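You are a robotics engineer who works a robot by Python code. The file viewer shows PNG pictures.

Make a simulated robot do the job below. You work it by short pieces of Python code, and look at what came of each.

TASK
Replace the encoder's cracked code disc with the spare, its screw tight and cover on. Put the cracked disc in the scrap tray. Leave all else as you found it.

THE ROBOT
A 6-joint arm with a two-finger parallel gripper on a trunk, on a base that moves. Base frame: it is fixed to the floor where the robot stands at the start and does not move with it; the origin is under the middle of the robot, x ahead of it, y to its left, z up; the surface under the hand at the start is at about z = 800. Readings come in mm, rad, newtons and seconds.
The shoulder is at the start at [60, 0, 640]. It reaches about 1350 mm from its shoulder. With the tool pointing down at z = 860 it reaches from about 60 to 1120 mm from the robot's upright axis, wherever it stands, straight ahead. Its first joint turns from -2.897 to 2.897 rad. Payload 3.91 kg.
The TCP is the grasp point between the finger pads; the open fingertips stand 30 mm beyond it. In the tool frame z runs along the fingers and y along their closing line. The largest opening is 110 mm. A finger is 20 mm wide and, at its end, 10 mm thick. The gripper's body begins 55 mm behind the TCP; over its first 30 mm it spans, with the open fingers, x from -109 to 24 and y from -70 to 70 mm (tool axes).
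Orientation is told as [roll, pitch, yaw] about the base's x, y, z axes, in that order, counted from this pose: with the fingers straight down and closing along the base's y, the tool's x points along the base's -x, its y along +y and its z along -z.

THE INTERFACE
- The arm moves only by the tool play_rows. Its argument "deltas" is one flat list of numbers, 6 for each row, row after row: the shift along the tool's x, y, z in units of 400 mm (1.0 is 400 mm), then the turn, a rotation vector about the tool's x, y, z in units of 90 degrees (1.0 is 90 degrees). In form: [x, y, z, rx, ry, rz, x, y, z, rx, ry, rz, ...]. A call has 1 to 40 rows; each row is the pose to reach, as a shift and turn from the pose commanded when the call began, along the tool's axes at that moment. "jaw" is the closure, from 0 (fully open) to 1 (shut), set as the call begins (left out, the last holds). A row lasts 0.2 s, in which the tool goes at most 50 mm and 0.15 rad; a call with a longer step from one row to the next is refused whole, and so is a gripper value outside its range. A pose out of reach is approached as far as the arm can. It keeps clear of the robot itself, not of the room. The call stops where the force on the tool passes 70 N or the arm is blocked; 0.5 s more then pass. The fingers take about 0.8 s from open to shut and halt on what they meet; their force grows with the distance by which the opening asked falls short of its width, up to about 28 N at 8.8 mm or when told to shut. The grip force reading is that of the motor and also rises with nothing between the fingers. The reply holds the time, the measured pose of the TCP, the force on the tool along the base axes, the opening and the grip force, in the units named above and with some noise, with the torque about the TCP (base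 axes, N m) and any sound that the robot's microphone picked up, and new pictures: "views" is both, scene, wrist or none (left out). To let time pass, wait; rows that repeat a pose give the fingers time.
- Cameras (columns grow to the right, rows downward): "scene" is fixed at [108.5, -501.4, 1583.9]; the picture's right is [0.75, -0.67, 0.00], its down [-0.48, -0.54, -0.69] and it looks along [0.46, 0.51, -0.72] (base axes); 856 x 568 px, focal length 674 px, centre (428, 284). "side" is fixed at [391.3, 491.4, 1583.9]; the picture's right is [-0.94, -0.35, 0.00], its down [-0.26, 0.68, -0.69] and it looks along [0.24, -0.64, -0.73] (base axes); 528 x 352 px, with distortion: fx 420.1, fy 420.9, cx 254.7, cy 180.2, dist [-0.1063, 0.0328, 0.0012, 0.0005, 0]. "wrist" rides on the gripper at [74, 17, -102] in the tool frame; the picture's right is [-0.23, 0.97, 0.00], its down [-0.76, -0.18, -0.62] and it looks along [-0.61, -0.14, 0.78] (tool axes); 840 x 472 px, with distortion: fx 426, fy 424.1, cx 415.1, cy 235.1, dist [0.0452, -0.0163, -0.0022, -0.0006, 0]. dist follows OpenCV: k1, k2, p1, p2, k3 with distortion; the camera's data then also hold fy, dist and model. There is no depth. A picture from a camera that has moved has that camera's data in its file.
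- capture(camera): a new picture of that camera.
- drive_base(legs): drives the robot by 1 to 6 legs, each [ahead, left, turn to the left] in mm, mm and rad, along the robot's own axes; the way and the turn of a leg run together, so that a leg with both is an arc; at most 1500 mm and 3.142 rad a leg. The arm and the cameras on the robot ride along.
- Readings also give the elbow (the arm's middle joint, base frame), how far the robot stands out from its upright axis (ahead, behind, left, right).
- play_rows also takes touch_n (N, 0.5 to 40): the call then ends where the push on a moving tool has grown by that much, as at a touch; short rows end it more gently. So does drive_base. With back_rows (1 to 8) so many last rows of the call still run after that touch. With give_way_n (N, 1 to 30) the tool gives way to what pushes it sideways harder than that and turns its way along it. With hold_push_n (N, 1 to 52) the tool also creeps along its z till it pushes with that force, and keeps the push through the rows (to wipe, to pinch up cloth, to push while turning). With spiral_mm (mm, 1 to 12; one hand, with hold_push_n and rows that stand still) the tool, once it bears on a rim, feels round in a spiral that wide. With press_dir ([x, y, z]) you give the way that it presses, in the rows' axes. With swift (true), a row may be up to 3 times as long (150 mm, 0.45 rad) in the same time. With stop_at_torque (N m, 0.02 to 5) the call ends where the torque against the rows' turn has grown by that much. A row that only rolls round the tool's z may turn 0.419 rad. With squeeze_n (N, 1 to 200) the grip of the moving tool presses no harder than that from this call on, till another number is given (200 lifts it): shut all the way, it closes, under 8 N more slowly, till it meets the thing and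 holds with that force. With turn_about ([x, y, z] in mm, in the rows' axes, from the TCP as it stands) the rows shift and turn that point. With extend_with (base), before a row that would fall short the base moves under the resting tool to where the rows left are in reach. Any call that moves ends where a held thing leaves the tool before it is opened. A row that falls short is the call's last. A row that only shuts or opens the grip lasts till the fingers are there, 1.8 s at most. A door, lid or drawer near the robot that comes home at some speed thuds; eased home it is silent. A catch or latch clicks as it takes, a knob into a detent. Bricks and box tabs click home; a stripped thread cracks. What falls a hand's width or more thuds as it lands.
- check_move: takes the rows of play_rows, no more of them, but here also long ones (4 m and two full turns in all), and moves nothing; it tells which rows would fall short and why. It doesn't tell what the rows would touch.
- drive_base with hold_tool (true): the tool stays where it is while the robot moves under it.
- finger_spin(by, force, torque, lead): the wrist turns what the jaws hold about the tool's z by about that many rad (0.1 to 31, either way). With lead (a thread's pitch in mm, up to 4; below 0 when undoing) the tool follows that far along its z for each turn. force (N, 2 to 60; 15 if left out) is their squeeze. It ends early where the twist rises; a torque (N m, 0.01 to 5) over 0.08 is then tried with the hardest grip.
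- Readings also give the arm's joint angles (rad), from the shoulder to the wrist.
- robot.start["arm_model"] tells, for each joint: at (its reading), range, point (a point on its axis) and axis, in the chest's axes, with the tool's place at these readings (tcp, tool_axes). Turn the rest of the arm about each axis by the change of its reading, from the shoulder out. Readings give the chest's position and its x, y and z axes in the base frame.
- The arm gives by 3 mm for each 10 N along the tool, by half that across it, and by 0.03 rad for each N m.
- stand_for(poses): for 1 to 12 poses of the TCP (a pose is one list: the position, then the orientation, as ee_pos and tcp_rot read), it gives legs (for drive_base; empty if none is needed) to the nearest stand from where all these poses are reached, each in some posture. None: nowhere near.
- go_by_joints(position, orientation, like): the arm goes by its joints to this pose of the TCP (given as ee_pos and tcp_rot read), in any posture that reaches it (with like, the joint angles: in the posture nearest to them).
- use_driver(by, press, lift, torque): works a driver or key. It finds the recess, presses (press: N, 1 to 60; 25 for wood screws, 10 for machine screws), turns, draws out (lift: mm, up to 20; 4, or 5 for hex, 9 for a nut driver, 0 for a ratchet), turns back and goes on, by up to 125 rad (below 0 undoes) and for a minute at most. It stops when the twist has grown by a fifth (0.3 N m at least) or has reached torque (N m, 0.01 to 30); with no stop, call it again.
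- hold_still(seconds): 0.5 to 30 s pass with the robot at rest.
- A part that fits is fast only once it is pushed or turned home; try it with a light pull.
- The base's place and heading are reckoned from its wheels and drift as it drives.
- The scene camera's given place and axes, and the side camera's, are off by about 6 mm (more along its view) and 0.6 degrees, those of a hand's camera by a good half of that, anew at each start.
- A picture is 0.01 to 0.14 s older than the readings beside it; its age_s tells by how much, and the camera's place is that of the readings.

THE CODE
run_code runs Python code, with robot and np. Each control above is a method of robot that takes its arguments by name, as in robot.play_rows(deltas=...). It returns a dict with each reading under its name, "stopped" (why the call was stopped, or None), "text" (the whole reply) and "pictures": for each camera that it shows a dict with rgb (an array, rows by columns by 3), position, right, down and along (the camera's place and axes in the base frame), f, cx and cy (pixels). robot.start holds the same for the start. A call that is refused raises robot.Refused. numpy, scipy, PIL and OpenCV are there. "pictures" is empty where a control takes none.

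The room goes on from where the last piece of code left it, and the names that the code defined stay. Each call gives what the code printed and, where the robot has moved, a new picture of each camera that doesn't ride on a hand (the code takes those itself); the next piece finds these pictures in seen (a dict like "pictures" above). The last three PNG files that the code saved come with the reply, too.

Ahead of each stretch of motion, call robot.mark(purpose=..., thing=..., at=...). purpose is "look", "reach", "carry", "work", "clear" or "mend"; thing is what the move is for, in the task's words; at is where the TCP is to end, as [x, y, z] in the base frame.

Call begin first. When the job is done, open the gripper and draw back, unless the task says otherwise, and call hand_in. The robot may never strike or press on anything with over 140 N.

Request:
begin()

```text
The code runs in /workdir/runs/start0.
time: 0.0
ee_pos: [677.3, 141.1, 1133.7]
tcp_rot: [-0.001, 0.0, 0.0]
wrist_force: [0.0, 0.5, 0.3]
moment: [0.02, 0.0, 0.0]
gripper_width: 110.3
finger_force: 0.0
joint angles: [-0.225, 0.077, 0.0, 1.368, -0.002, 1.693, 0.225]
elbow: [147.8, 22.7, 1229.1]
robot x, y, heading: [-4.4, -3.1, -0.001]
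stands out: [792.0, 305.0, 305.0, 305.0]
chest position: [61.8, -0.2, 638.7]
chest axes: [[1.0, 0.0, -0.0033], [0.0, 1.0, -0.0005], [0.0033, 0.0005, 1.0]]
at 0 s; pictures: scene, side
```

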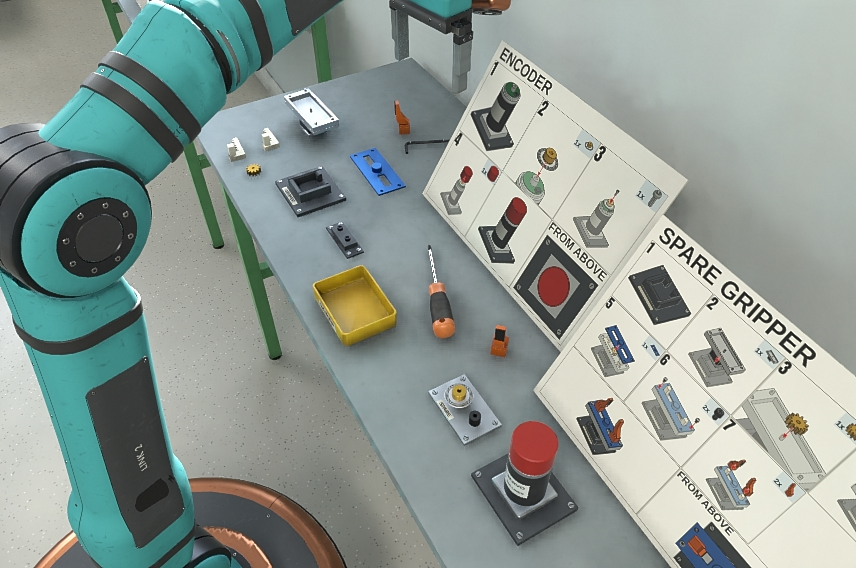

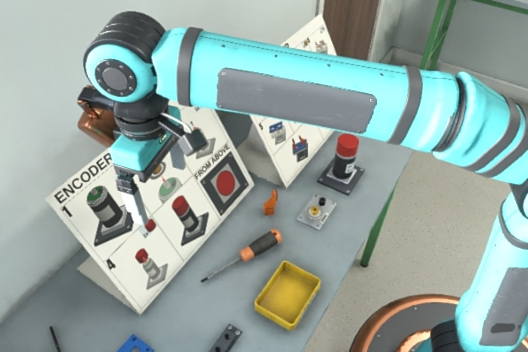

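```python
from PIL import Image
import cv2, json
print({k:(v if k not in('pictures',) else list(v)) for k,v in robot.start.items()})
s=robot.capture(camera='scene'); 
print(s.keys())
P=s['pictures']['scene']
print({k:v for k,v in P.items() if k!='rgb'})
def crop(rgb,box,name,sc=4):
    im=Image.fromarray(np.asarray(rgb).astype(np.uint8)).crop(box)
    im=im.resize((im.width*sc,im.height*sc),Image.LANCZOS); im.save(name)
crop(P['rgb'],(410,30,700,350),'a.png',4)
crop(P['rgb'],(400,310,620,560),'b.png',5)
w=robot.capture(camera='wrist')
W=w['pictures']['wrist']
print({k:v for k,v in W.items() if k!='rgb'})
Image.fromarray(W['rgb']).save('c.png')
```

```text
{'stopped': None, 'text': 'time: 0.0\nee_pos: [677.3, 141.1, 1133.7]\ntcp_rot: [-0.001, 0.0, 0.0]\nwrist_force: [0.0, 0.5, 0.3]\nmoment: [0.02, 0.0, 0.0]\ngripper_width: 110.3\nfinger_force: 0.0\njoint angles: [-0.225, 0.077, 0.0, 1.368, -0.002, 1.693, 0.225]\nelbow: [147.8, 22.7, 1229.1]\nrobot x, y, heading: [-4.4, -3.1, -0.001]\nstands out: [792.0, 305.0, 305.0, 305.0]\nchest position: [61.8, -0.2, 638.7]\nchest axes: [[1.0, 0.0, -0.0033], [0.0, 1.0, -0.0005], [0.0033, 0.0005, 1.0]]', 'time': 0.0, 'ee_pos': [677.3, 141.1, 1133.7], 'tcp_rot': [-0.001, 0.0, 0.0], 'wrist_force': [0.0, 0.5, 0.3], 'moment': [0.02, 0.0, 0.0], 'gripper_width': 110.3, 'finger_force': 0.0, 'joint angles': [-0.225, 0.077, 0.0, 1.368, -0.002, 1.693, 0.225], 'elbow': [147.8, 22.7, 1229.1], 'robot x, y, heading': [-4.4, -3.1, -0.001], 'stands out': [792.0, 305.0, 305.0, 305.0], 'chest position': [61.8, -0.2, 638.7], 'chest axes': [[1.0, 0.0, -0.0033], [0.0, 1.0, -0.0005], [0.0033, 0.0005, 1.0]], 'pictures': ['scene', 'wrist', 'side'], 'arm_model': {'at': [-0.2255, 0.07697, 0.0, 1.36851, -0.00105, 1.69227, 0.22497], 'range': [[-2.86234, 2.86234],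 [-1.46608, 2.05949], [0.0, 0.0], [0.03491, 2.56563], [-2.86234, 2.86234], [-2.00713, 2.00713], [-3.00197, 3.00197]], 'point': [[-1.6, -0.3, -149.3], [-2.1, -0.3, 0.7], [10.6, 2.6, 178.1], [85.3, 19.8, 588.5], [248.8, 57.4, 656.8], [608.5, 139.9, 704.5], [609.0, 139.9, 634.5]], 'axis': [[0.0033, 0.0005, -1.0], [-0.2236, 0.9747, -0.0002], [0.0, 0.0, 0.0], [-0.2236, 0.9747, -0.0002], [0.9666, 0.2217, 0.1282], [-0.2234, 0.9747, -0.0013], [0.0072, 0.0003, -1.0]], 'slides': [False, False, False, False, False, False, False], 'tcp': [610.0, 139.9, 499.5], 'tool_axes': [[-1.0, -0.0003, -0.0072], [-0.0003, 1.0, 0.0003], [0.0072, 0.0003, -1.0]]}}
dict_keys(['stopped', 'text', 'taken', 'pictures'])
{'position': array([ 108.5, -501.4, 1583.9]), 'right': array([ 0.746 , -0.6659,  0.    ]), 'down': array([-0.4823, -0.5404, -0.6894]), 'along': array([ 0.4591,  0.5144, -0.7243]), 'f': 673.7, 'cx': 428.0, 'cy': 284.0, 'age_s': 0.094}
{'position': array([ 603.4,  159.3, 1236.5]), 'right': array([ 0.2267,  0.9739, -0.0014]), 'down': array([ 0.7621, -0.1765,  0.623 ]), 'along': array([ 0.6065, -0.1423, -0.7822]), 'f': 426.0, 'cx': 415.1, 'cy': 235.1, 'fy': 424.1, 'dist': array([ 0.0452, -0.0163, -0.0022, -0.0006,  0.    ]), 'model': 'radial', 'age_s': 0.029}
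at 0 s; pictures: a.png, b.png, c.png
```

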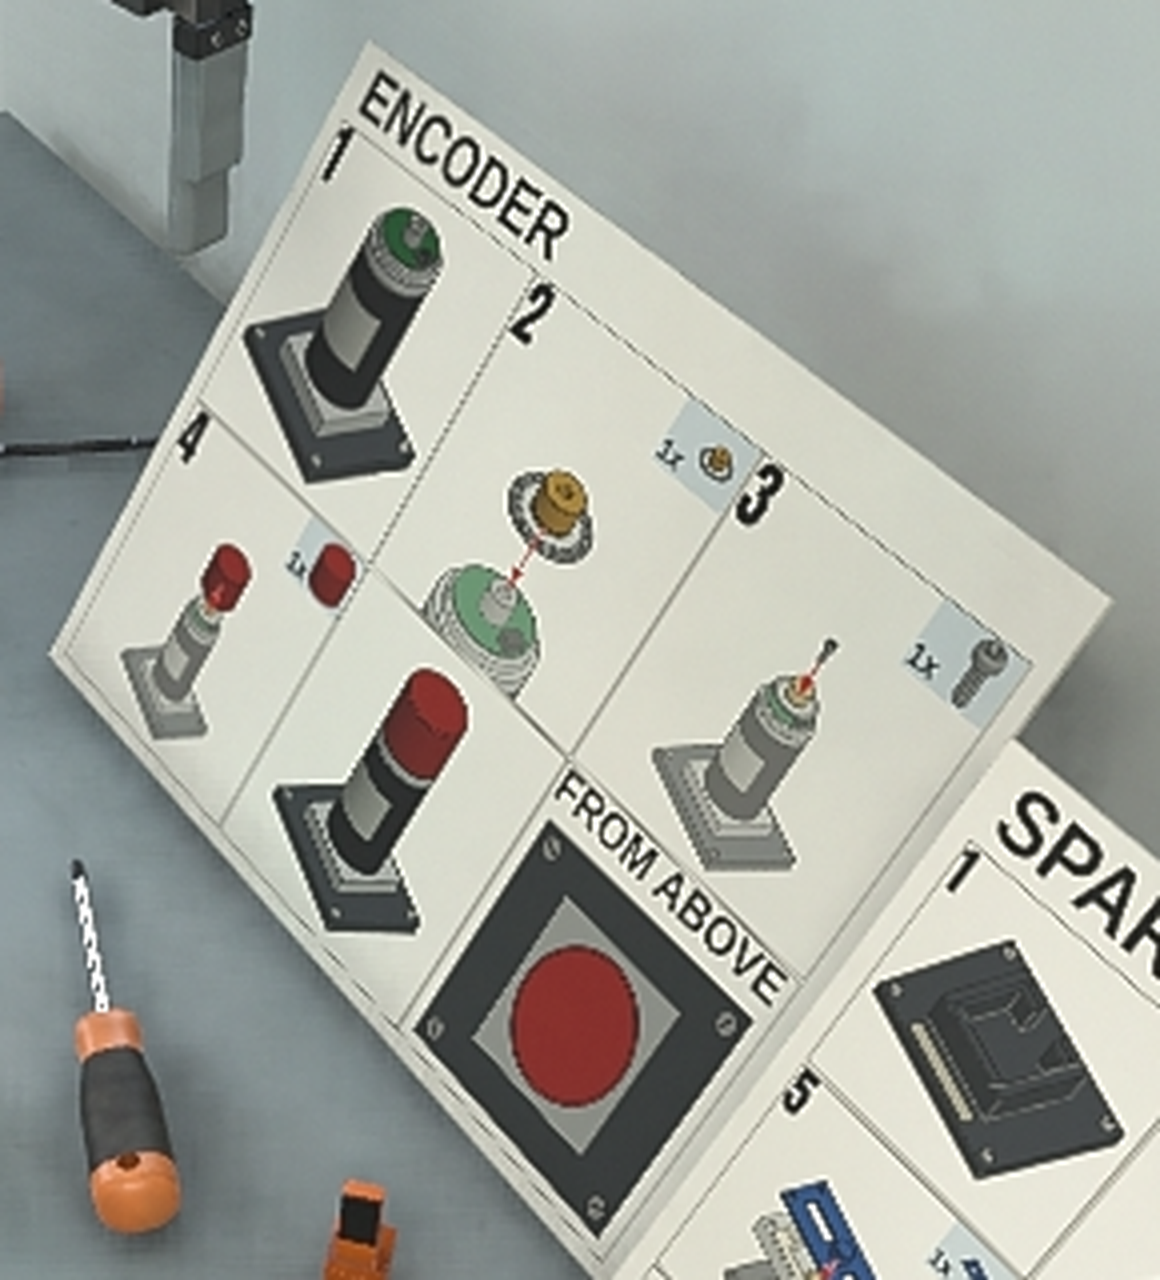

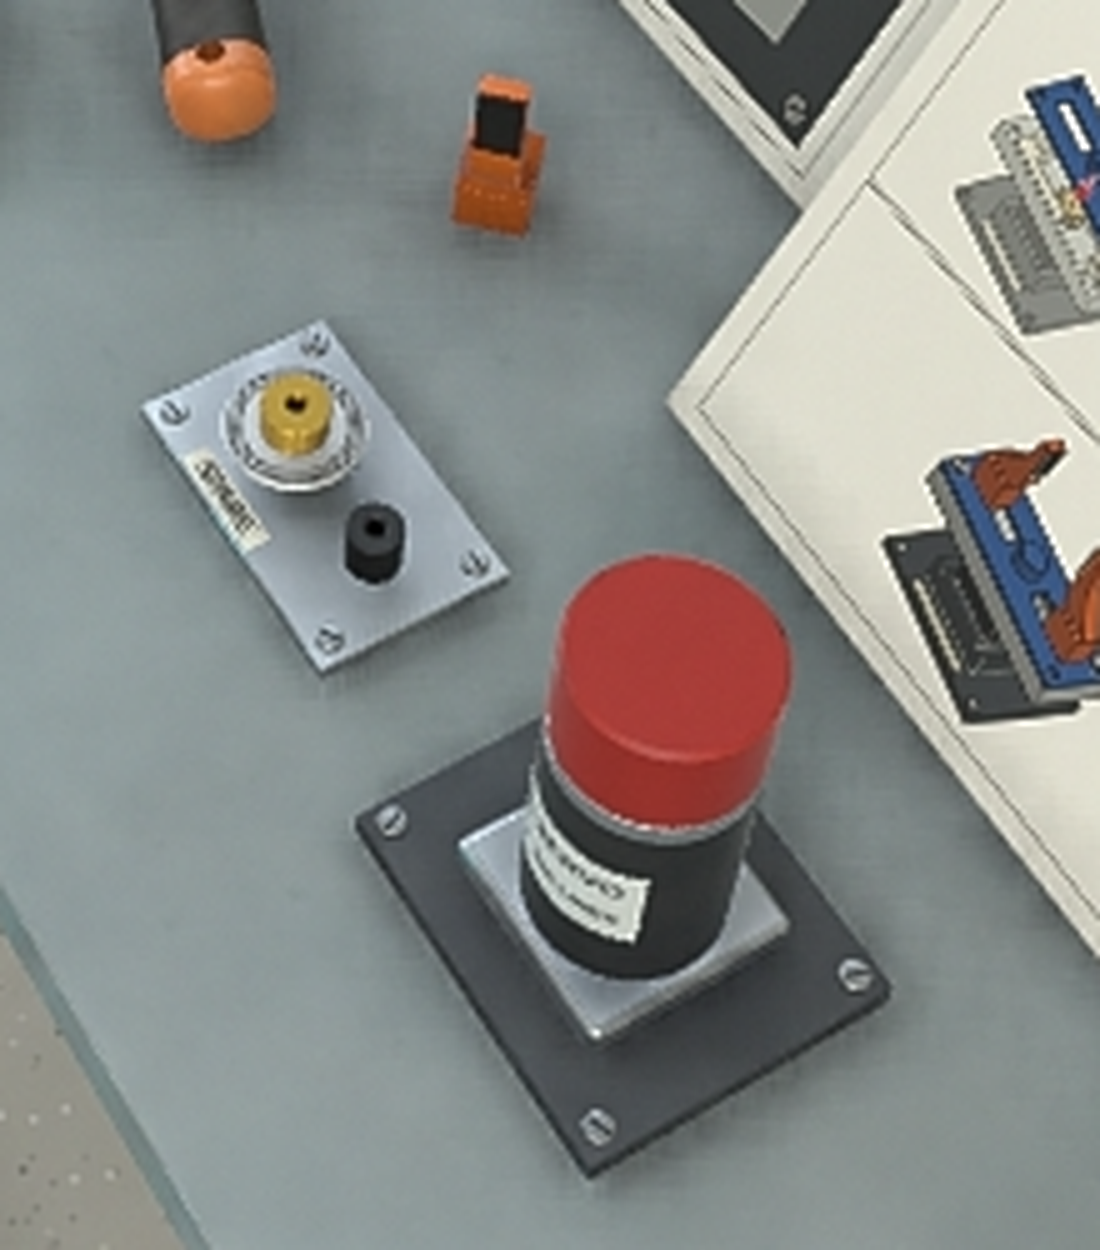

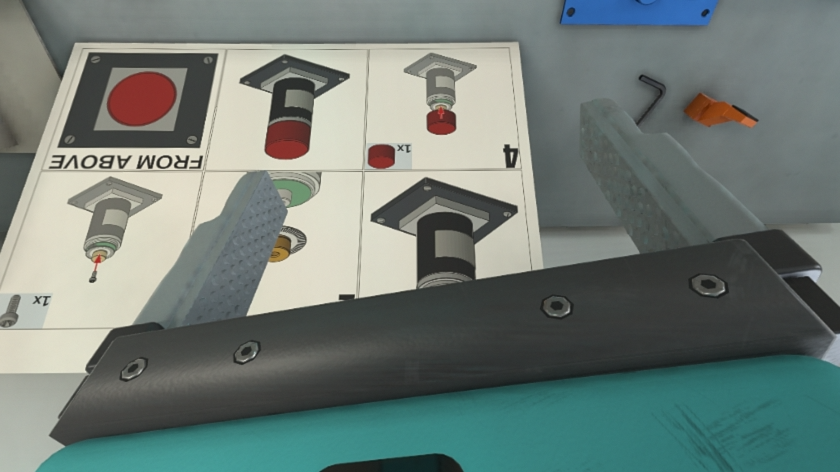

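```python
from scipy.spatial.transform import Rotation as Rot, Slerp
from scipy.optimize import least_squares
np.set_printoptions(precision=3,suppress=True)
def cap(cam,n=1):
    acc=None
    for i in range(n):
        p=robot.capture(camera=cam)['pictures'][cam]
        acc=p['rgb'].astype(float) if acc is None else acc+p['rgb']
    p=dict(p); p['rgb']=np.clip(acc/n+0.5,0,255).astype(np.uint8); return p
def KD(c):
    K=np.array([[c['f'],0,c['cx']],[0,c.get('fy',c['f']),c['cy']],[0,0,1.]])
    D=np.array(c.get('dist',np.zeros(5)),float); return K,D
def RC(c): return np.array([c['right'],c['down'],c['along']],float)
def ray(c,uv):
    K,D=KD(c); n=cv2.undistortPoints(np.array([[uv]],float),K,D)[0,0]
    d=RC(c).T@np.array([n[0],n[1],1]); return np.array(c['position'],float),d/np.linalg.norm(d)
def onz(c,uv,z):
    o,d=ray(c,uv); return o+d*(z-o[2])/d[2]
def proj(c,X):
    K,D=KD(c); X=np.atleast_2d(np.array(X,float)); Y=(X-c['position'])@RC(c).T
    return cv2.projectPoints(Y,np.zeros(3),np.zeros(3),K,D)[0][:,0,:]
def tri(*obs):
    A=np.zeros((3,3));b=np.zeros(3);rs=[]
    for c,uv in obs:
        o,d=ray(c,uv);M=np.eye(3)-np.outer(d,d);A+=M;b+=M@o;rs.append((o,M))
    X=np.linalg.solve(A,b); return X,[round(float(np.linalg.norm(M@(X-o))),2) for o,M in rs]
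from PIL import ImageDraw
def crop(rgb,box,name,sc=4,grid=0,pts=None,gam=1):
    a=np.asarray(rgb).astype(float); a=255*(a/255)**gam
    im=Image.fromarray(a.astype(np.uint8)).crop(box)
    im=im.resize((im.width*sc,im.height*sc),Image.BICUBIC); d=ImageDraw.Draw(im)
    if grid:
        for x in range(-(-box[0]//grid)*grid,box[2],grid):
            X=(x-box[0]+.5)*sc; d.line([(X,0),(X,8)],fill=(255,0,255)); d.text((X+2,8),str(x),fill=(255,0,255))
        for y in range(-(-box[1]//grid)*grid,box[3],grid):
            Y=(y-box[1]+.5)*sc; d.line([(0,Y),(8,Y)],fill=(255,0,255)); d.text((10,Y-4),str(y),fill=(255,0,255))
    if pts is not None:
        for u,v in pts:
            X=(u-box[0]+.5)*sc;Y=(v-box[1]+.5)*sc; d.ellipse([X-1.5,Y-1.5,X+1.5,Y+1.5],fill=(0,255,0))
    im.save(name)
S0=cap('scene',8); D0=cap('side',8); W0=cap('wrist',8)
crop(D0['rgb'],(190,120,380,340),'a.png',6,10)
crop(S0['rgb'],(300,230,530,370),'b.png',6,10)
crop(W0['rgb'][::-1,::-1],(500,120,840,320),'c.png',4)
```

```text
at 0 s; pictures: a.png, b.png, c.png
```

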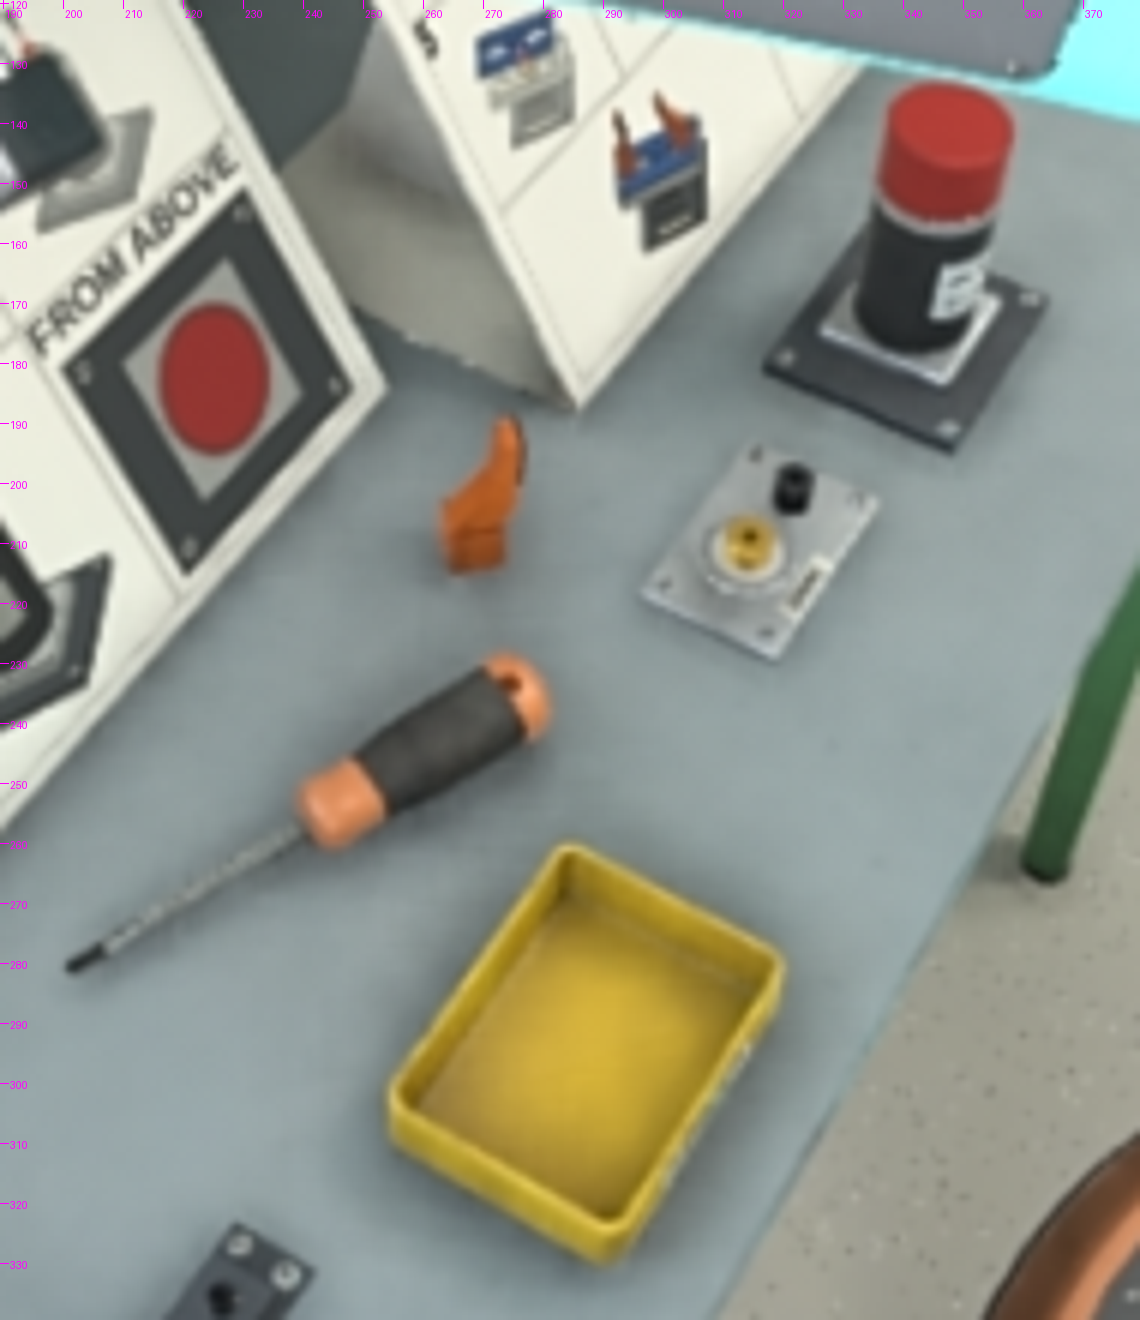

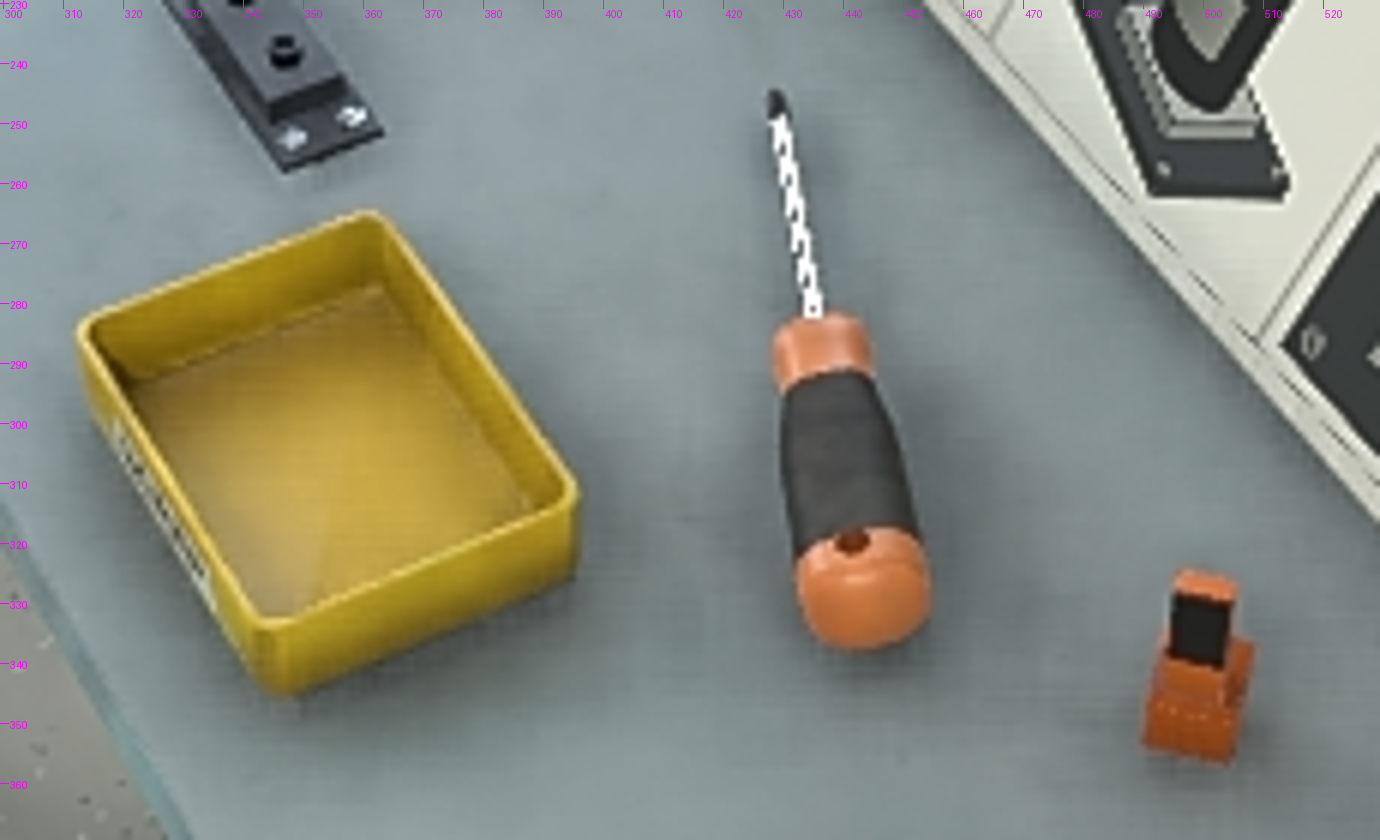

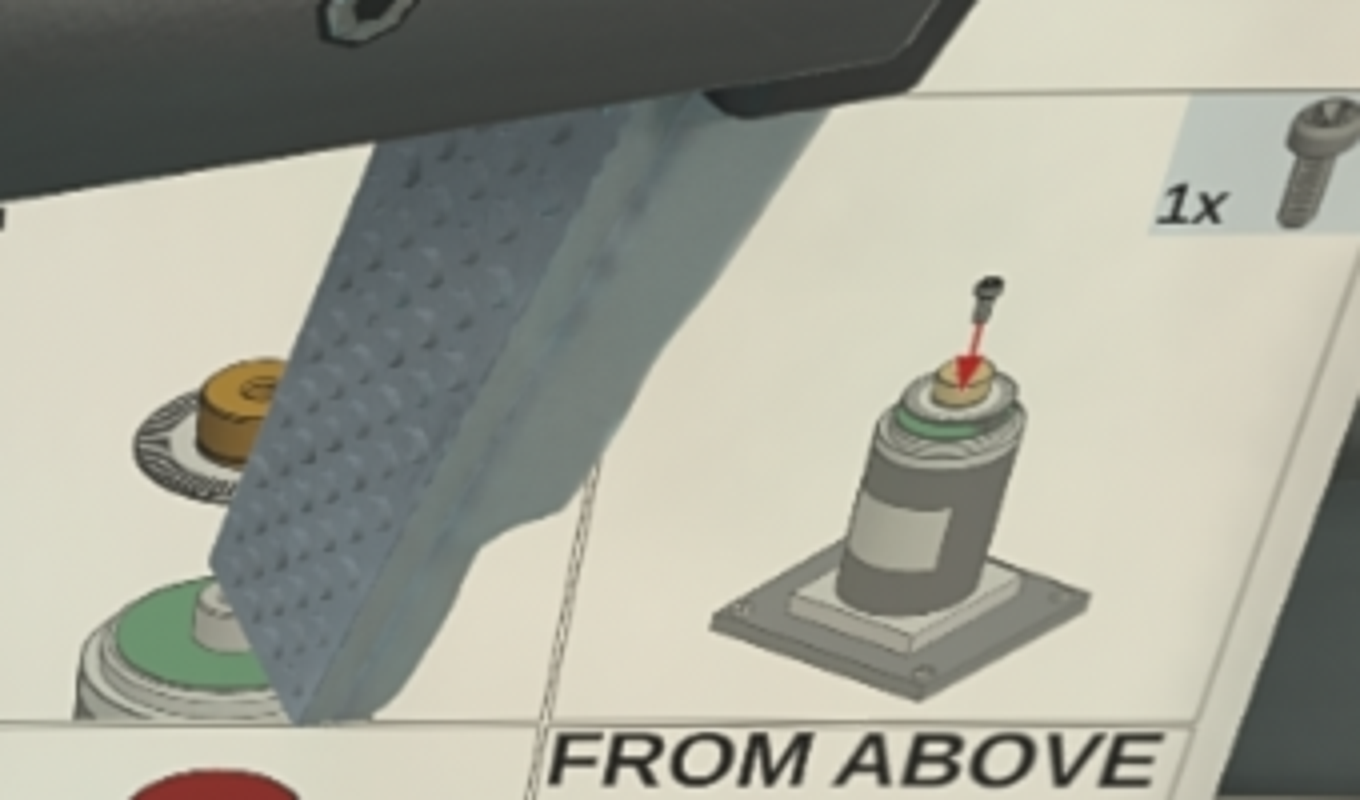

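```python
def sp(x,y): return (400+x/5-.5,310+y/5-.5)   # first crop of the scene
def sp2(x,y): return (300+x/6-.5,230+y/6-.5)
def dp(x,y): return (190+x/6-.5,120+y/6-.5)
F={
'cover_top':(sp(675,655),dp(950,125)),
'enc_s1':(sp(390,821),dp(948,429)),
'enc_s2':(sp(597,1127),dp(1030,298)),
'sp_s1':(sp(174,411),dp(767,632)),
'sp_s2':(sp(315,346),dp(663,587)),
'sp_s3':(sp(475,563),dp(757,455)),
'sp_s4':(sp(329,640),dp(856,499)),
'hub':(sp(296,403),dp(750,537)),
'post':(sp(375,527),dp(794,477)),
'tip':(sp2(775,90),dp(68,968)),
'hole':(sp2(852,541),dp(510,683)),
'tray1':(sp2(85,325),dp(612,1228)),
'tray2':(sp2(370,214),dp(393,1095)),
'tray3':(sp2(573,493),dp(568,848)),
'tray4':(sp2(268,622),dp(782,962)),
'sheetcorner':(sp(667,402),dp(580,410)),
'jawtop':(sp2(1205,580),dp(510,420)),
}
for k,(a,b) in F.items(): print(k,*tri((S0,a),(D0,b)))
print('edge',onz(S0,sp2(0,505),800),onz(S0,sp(215,1250),800),onz(S0,(200,135),800))
print('sheet top',tri((S0,(502,41)),(D0,(45,199))),tri((S0,(424,194)),(D0,(141,314))))
print(onz(S0,(559,351),800),onz(S0,(668,567),800))
```

```text
cover_top [ 451.57  -290.702  927.564] [1.83, 1.83]
enc_s1 [ 423.297 -238.223  813.549] [2.26, 2.26]
enc_s2 [ 405.137 -325.807  813.887] [1.67, 1.67]
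sp_s1 [ 466.294 -111.111  812.126] [1.84, 1.84]
sp_s2 [ 510.817 -120.13   809.971] [2.28, 2.28]
sp_s3 [ 493.972 -199.21   810.408] [2.07, 2.07]
sp_s4 [ 449.702 -190.136  810.334] [1.47, 1.47]
hub [ 483.382 -140.005  829.988] [2.53, 2.53]
post [ 475.005 -179.863  825.154] [1.91, 1.91]
tip [656.202 114.56  811.261] [3.22, 3.22]
hole [546.645 -36.991 836.17 ] [2.4, 2.4]
tray1 [449.797 149.029 834.093] [3.22, 3.22]
tray2 [529.057 131.145 835.152] [2.52, 2.52]
tray3 [506.     21.341 834.538] [3.26, 3.26]
tray4 [424.95   38.817 834.414] [3.78, 3.78]
sheetcorner [ 570.067 -198.288  809.7  ] [2.5, 2.5]
jawtop [ 576.776 -124.095  876.088] [1.02, 1.02]
edge [415.524 140.147 800.   ] [ 325.02  -283.982  800.   ] [537.993 676.557 800.   ]
sheet top (array([ 885.587,  193.01 , 1062.49 ]), [3.84, 3.84]) (array([739.054, 222.8  , 807.548]), [5.62, 5.62])
[ 658.407 -173.97   800.   ] [ 512.287 -462.608  800.   ]
at 0 s; pictures: none, as the robot has not moved
```

```python
R0=np.diag([-1.,1,-1])
def Rof(rpy): return Rot.from_euler('xyz',rpy).as_matrix()@R0
def rpyof(R): return Rot.from_matrix(R@R0).as_euler('xyz')
def Ry(y): return Rof([0,0,y])
class St: pass
st=St(); st.r=robot.start; st.p=np.array(st.r['ee_pos']); st.R=Rof(st.r['tcp_rot']); st.cp=st.p.copy(); st.cR=st.R.copy()
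LOG=[]
def upd(r,resync=False,show=True):
    st.r=r; st.p=np.array(r['ee_pos'],float); st.R=Rof(r['tcp_rot']); LOG.append({k:v for k,v in r.items() if k!='pictures'})
    if resync or r['stopped']: st.cp=st.p.copy(); st.cR=st.R.copy()
    if show:
        print(' | '.join(l for l in r['text'].split('\n') if not l.startswith(('elbow','stands out','chest'))))
    return r
def rows_of(poses):
    d=[]
    for p,R in poses:
        d+=list(st.cR.T@(np.array(p)-st.cp)/400)+list(Rot.from_matrix(st.cR.T@R).as_rotvec()/(np.pi/2))
    return [float(x) for x in d]
def play(poses,show=True,**kw):
    r=robot.play_rows(deltas=rows_of(poses),**kw)
    st.cp=np.array(poses[-1][0],float); st.cR=poses[-1][1].copy()
    return upd(r,resync=('hold_push_n' in kw or 'give_way_n' in kw),show=show)
def path(wps,v=45,w=0.14,smooth=0.12,ease=True,start=None):
    # flowing path through waypoints, corners rounded
    pts=[start or (st.cp,st.cR)]+[(np.array(p,float),R) for p,R in wps]
    L=[max(np.linalg.norm(b[0]-a[0])/v,Rot.from_matrix(a[1].T@b[1]).magnitude()/w,1e-3) for a,b in zip(pts,pts[1:])]
    T=np.r_[0,np.cumsum(L)]; sl=Slerp(T,Rot.from_matrix([q[1] for q in pts])); PP=np.array([q[0] for q in pts])
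    def at(t): return np.array([np.interp(t,T,PP[:,i]) for i in range(3)])
    n=int(np.ceil(T[-1]+(1 if ease and T[-1]>1 else 0)))
    wt=np.ones(n)
    if ease and n>2: wt[0]=wt[-1]=.5
    ts=np.minimum(np.cumsum(wt)/wt.sum()*T[-1],T[-1]); out=[]
    for t in ts:
        h=min(0.8,t,T[-1]-t) if smooth else 0
        out.append((np.mean([at(t+e*h) for e in np.linspace(-1,1,9)],0),sl(t).as_matrix()))
    return out
def go(wps,v=45,w=0.14,**kw):
    ps=path(wps,v,w)
    while len(ps)>40:
        r=play(ps[:40],**kw); ps=ps[40:]
        if r['stopped']: return r
    return play(ps,**kw)
V={}
def shot(name,n=6):
    c=cap('wrist',n); c['p']=st.p.copy(); c['R']=st.R.copy(); c['cp']=st.cp.copy(); c['cR']=st.cR.copy(); c['w']=st.r['gripper_width']; V[name]=c
    Image.fromarray(c['rgb']).resize((1680,944),Image.BICUBIC).save(name+'.png'); return c
ENC=np.array([451.5,-290.7])
ps=path([([*ENC,1000],Ry(-2.8))]); print(len(ps))
print(robot.check_move(deltas=rows_of(ps))['text'])
robot.mark(purpose='reach',thing="encoder's cover",at=[451.5,-290.7,935])
play(ps[:12],jaw=0.25); shot('v1')
play(ps[12:]); shot('v2')
print(st.cp,rpyof(st.cR))
```

```text
22
every row is in reach
time: 3.8 | ee_pos: [551.8, -97.7, 1061.9] | tcp_rot: [-0.003, 0.002, -1.534] | wrist_force: [-0.1, -1.1, -0.2] | moment: [0.0, 0.02, -0.01] | gripper_width: 82.8 | finger_force: 0.1 | joint angles: [0.192, -0.161, 0.0, 1.751, 0.0, 1.553, 1.34] | joints allow a turn about the tool's z of: [1.571, -4.189] | robot x, y, heading: [-4.4, -3.1, -0.001]
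time: 6.2 | ee_pos: [449.3, -292.9, 1002.3] | tcp_rot: [-0.001, -0.002, -2.8] | wrist_force: [0.6, 0.3, 0.3] | moment: [-0.01, 0.01, 0.03] | gripper_width: 82.8 | finger_force: 0.0 | joint angles: [0.644, -0.183, 0.0, 1.881, 0.002, 1.443, 2.154] | joints allow a turn about the tool's z of: [0.698, -5.061] | robot x, y, heading: [-4.4, -3.1, -0.001]
[ 451.5 -290.7 1000. ] [ 0.   0.  -2.8]
at 6 s; pictures: scene, side, v1.png, v2.png
```

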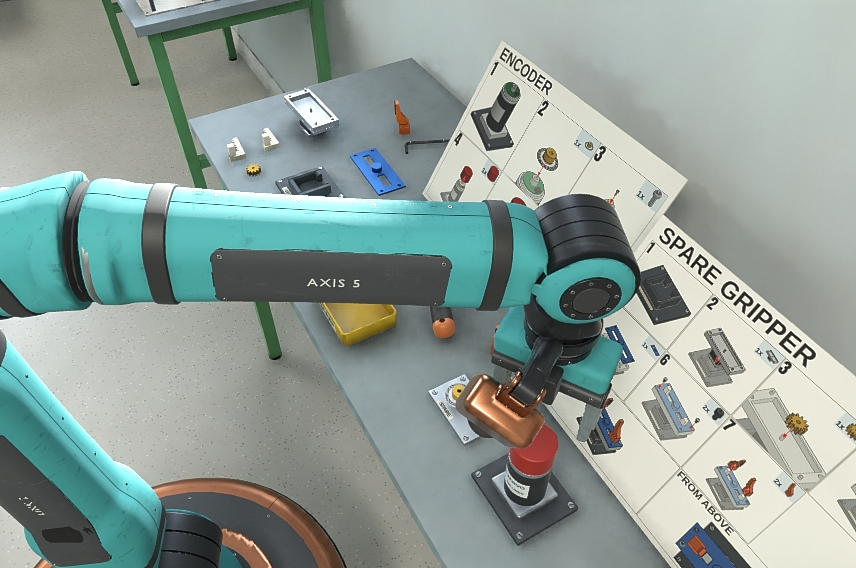

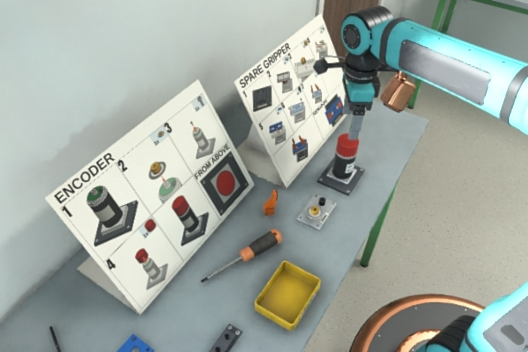

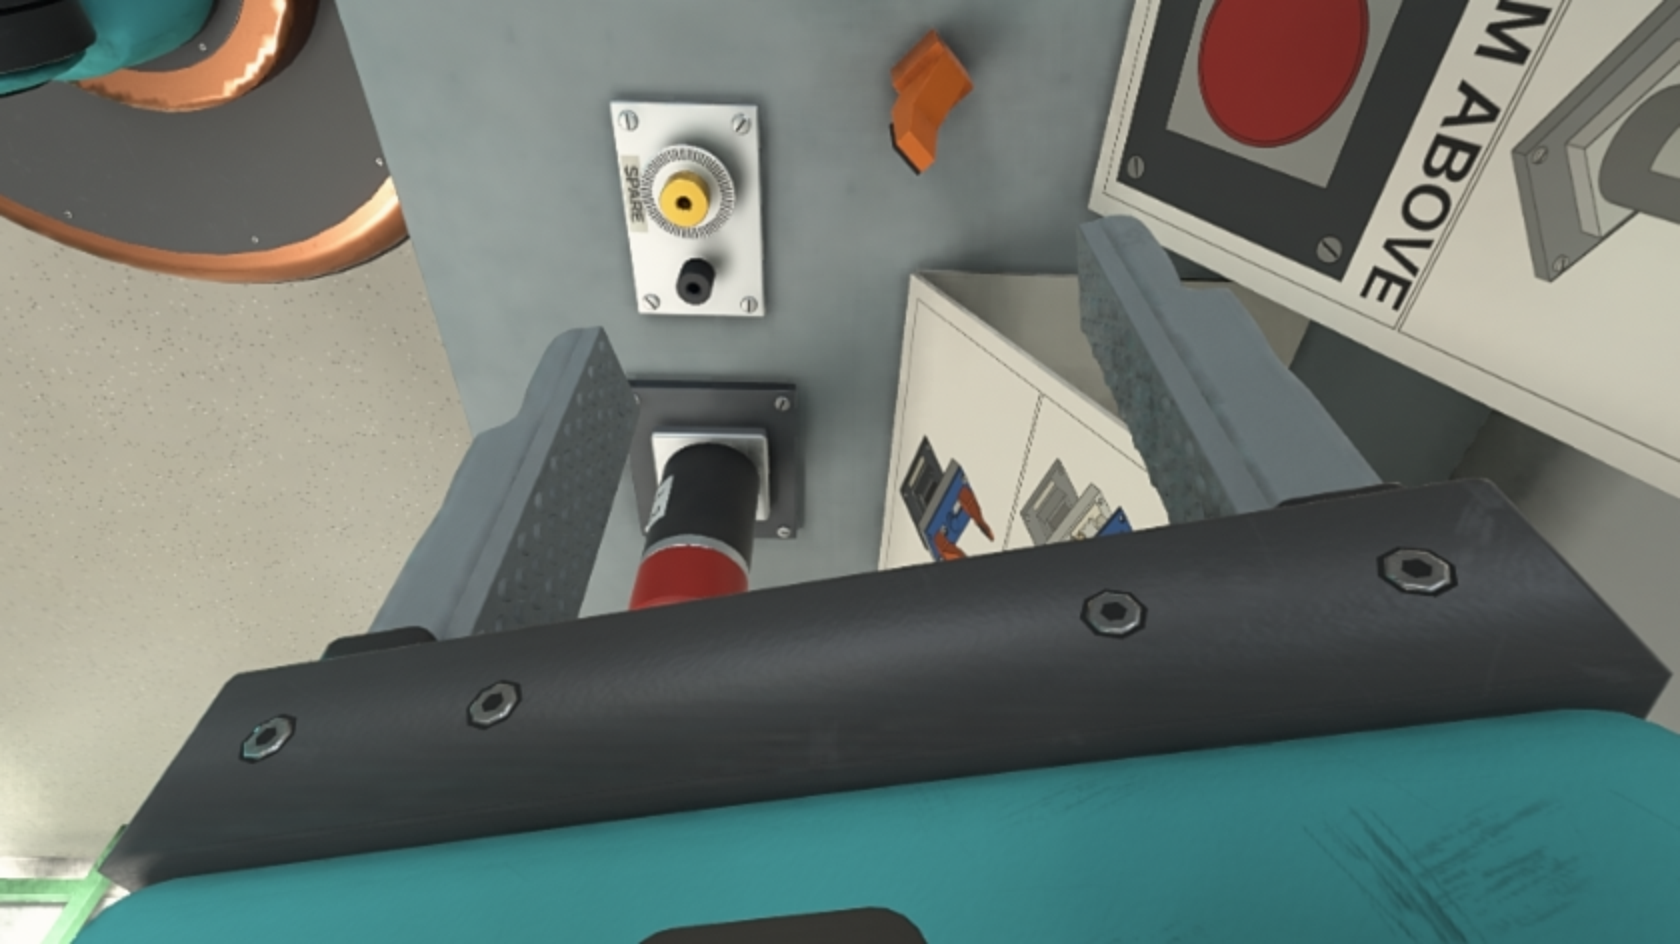

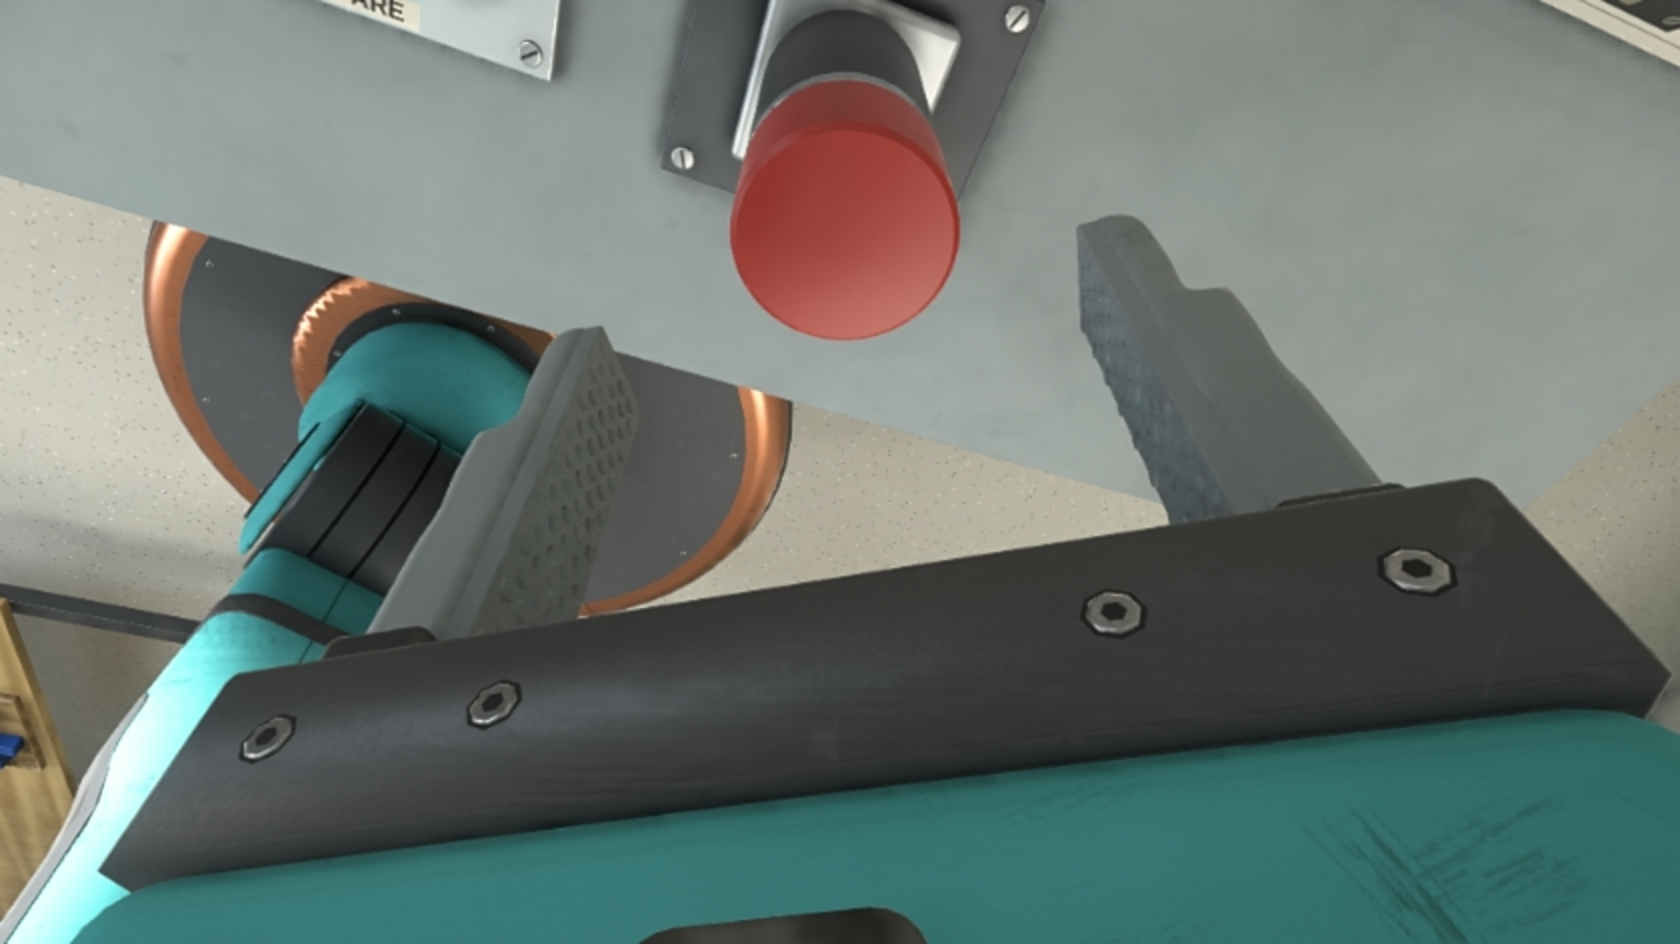

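```python
for i in range(4):
    q=robot.capture(camera='wrist'); c=q['pictures']['wrist']; print(c['position'],list(c['right']),list(c['along']))
print(q['text'],q['taken'])
W0['p']=np.array(robot.start['ee_pos']);W0['R']=Rof(robot.start['tcp_rot']); V['v0']=W0
for k,c in V.items():
    print(k,c['R'].T@(c['position']-c['p']),np.round(RC(c)@c['R'],4).tolist())
c=V['v2']
tips=[c['p']+c['R']@np.array([sx*10,sy*41.4,30]) for sx in(1,-1) for sy in (1,-1)]
print(proj(c,tips)*2+.5)
crop(V['v1']['rgb'],(290,40,420,170),'a.png',9,10)
crop(V['v2']['rgb'],(240,0,600,230),'b.png',4,20,pts=proj(c,tips))
S1=cap('scene',4); D1=cap('side',4)
crop(D1['rgb'],(300,0,430,170),'c.png',7,10)
```

```text
[ 525.9 -284.8 1103.7] [np.float64(0.1141), np.float64(-0.9935), np.float64(-0.0019)] [np.float64(-0.6197), np.float64(-0.0696), np.float64(-0.7817)]
[ 525.9 -284.8 1103.7] [np.float64(0.1141), np.float64(-0.9935), np.float64(-0.0019)] [np.float64(-0.6197), np.float64(-0.0696), np.float64(-0.7817)]
[ 525.9 -284.8 1103.7] [np.float64(0.1141), np.float64(-0.9935), np.float64(-0.0019)] [np.float64(-0.6197), np.float64(-0.0696), np.float64(-0.7817)]
[ 525.9 -284.8 1103.7] [np.float64(0.1141), np.float64(-0.9935), np.float64(-0.0019)] [np.float64(-0.6197), np.float64(-0.0696), np.float64(-0.7817)]
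taken 
v1 [  75.524   16.876 -102.3  ] [[-0.2265, 0.974, -0.0004], [-0.76, -0.1769, -0.6254], [-0.6092, -0.1413, 0.7803]]
v2 [  74.685   17.927 -101.568] [[-0.2253, 0.9743, 0.0014], [-0.7632, -0.1756, -0.6219], [-0.6056, -0.1412, 0.7831]]
v0 [  73.9     18.097 -102.818] [[-0.2267, 0.9739, 0.0004], [-0.7621, -0.1771, -0.6228], [-0.6065, -0.1415, 0.7823]]
[[1063.046  245.492]
 [ 585.738  345.671]
 [1069.454  350.243]
 [ 628.216  435.148]]
at 6 s; pictures: a.png, b.png, c.png
```

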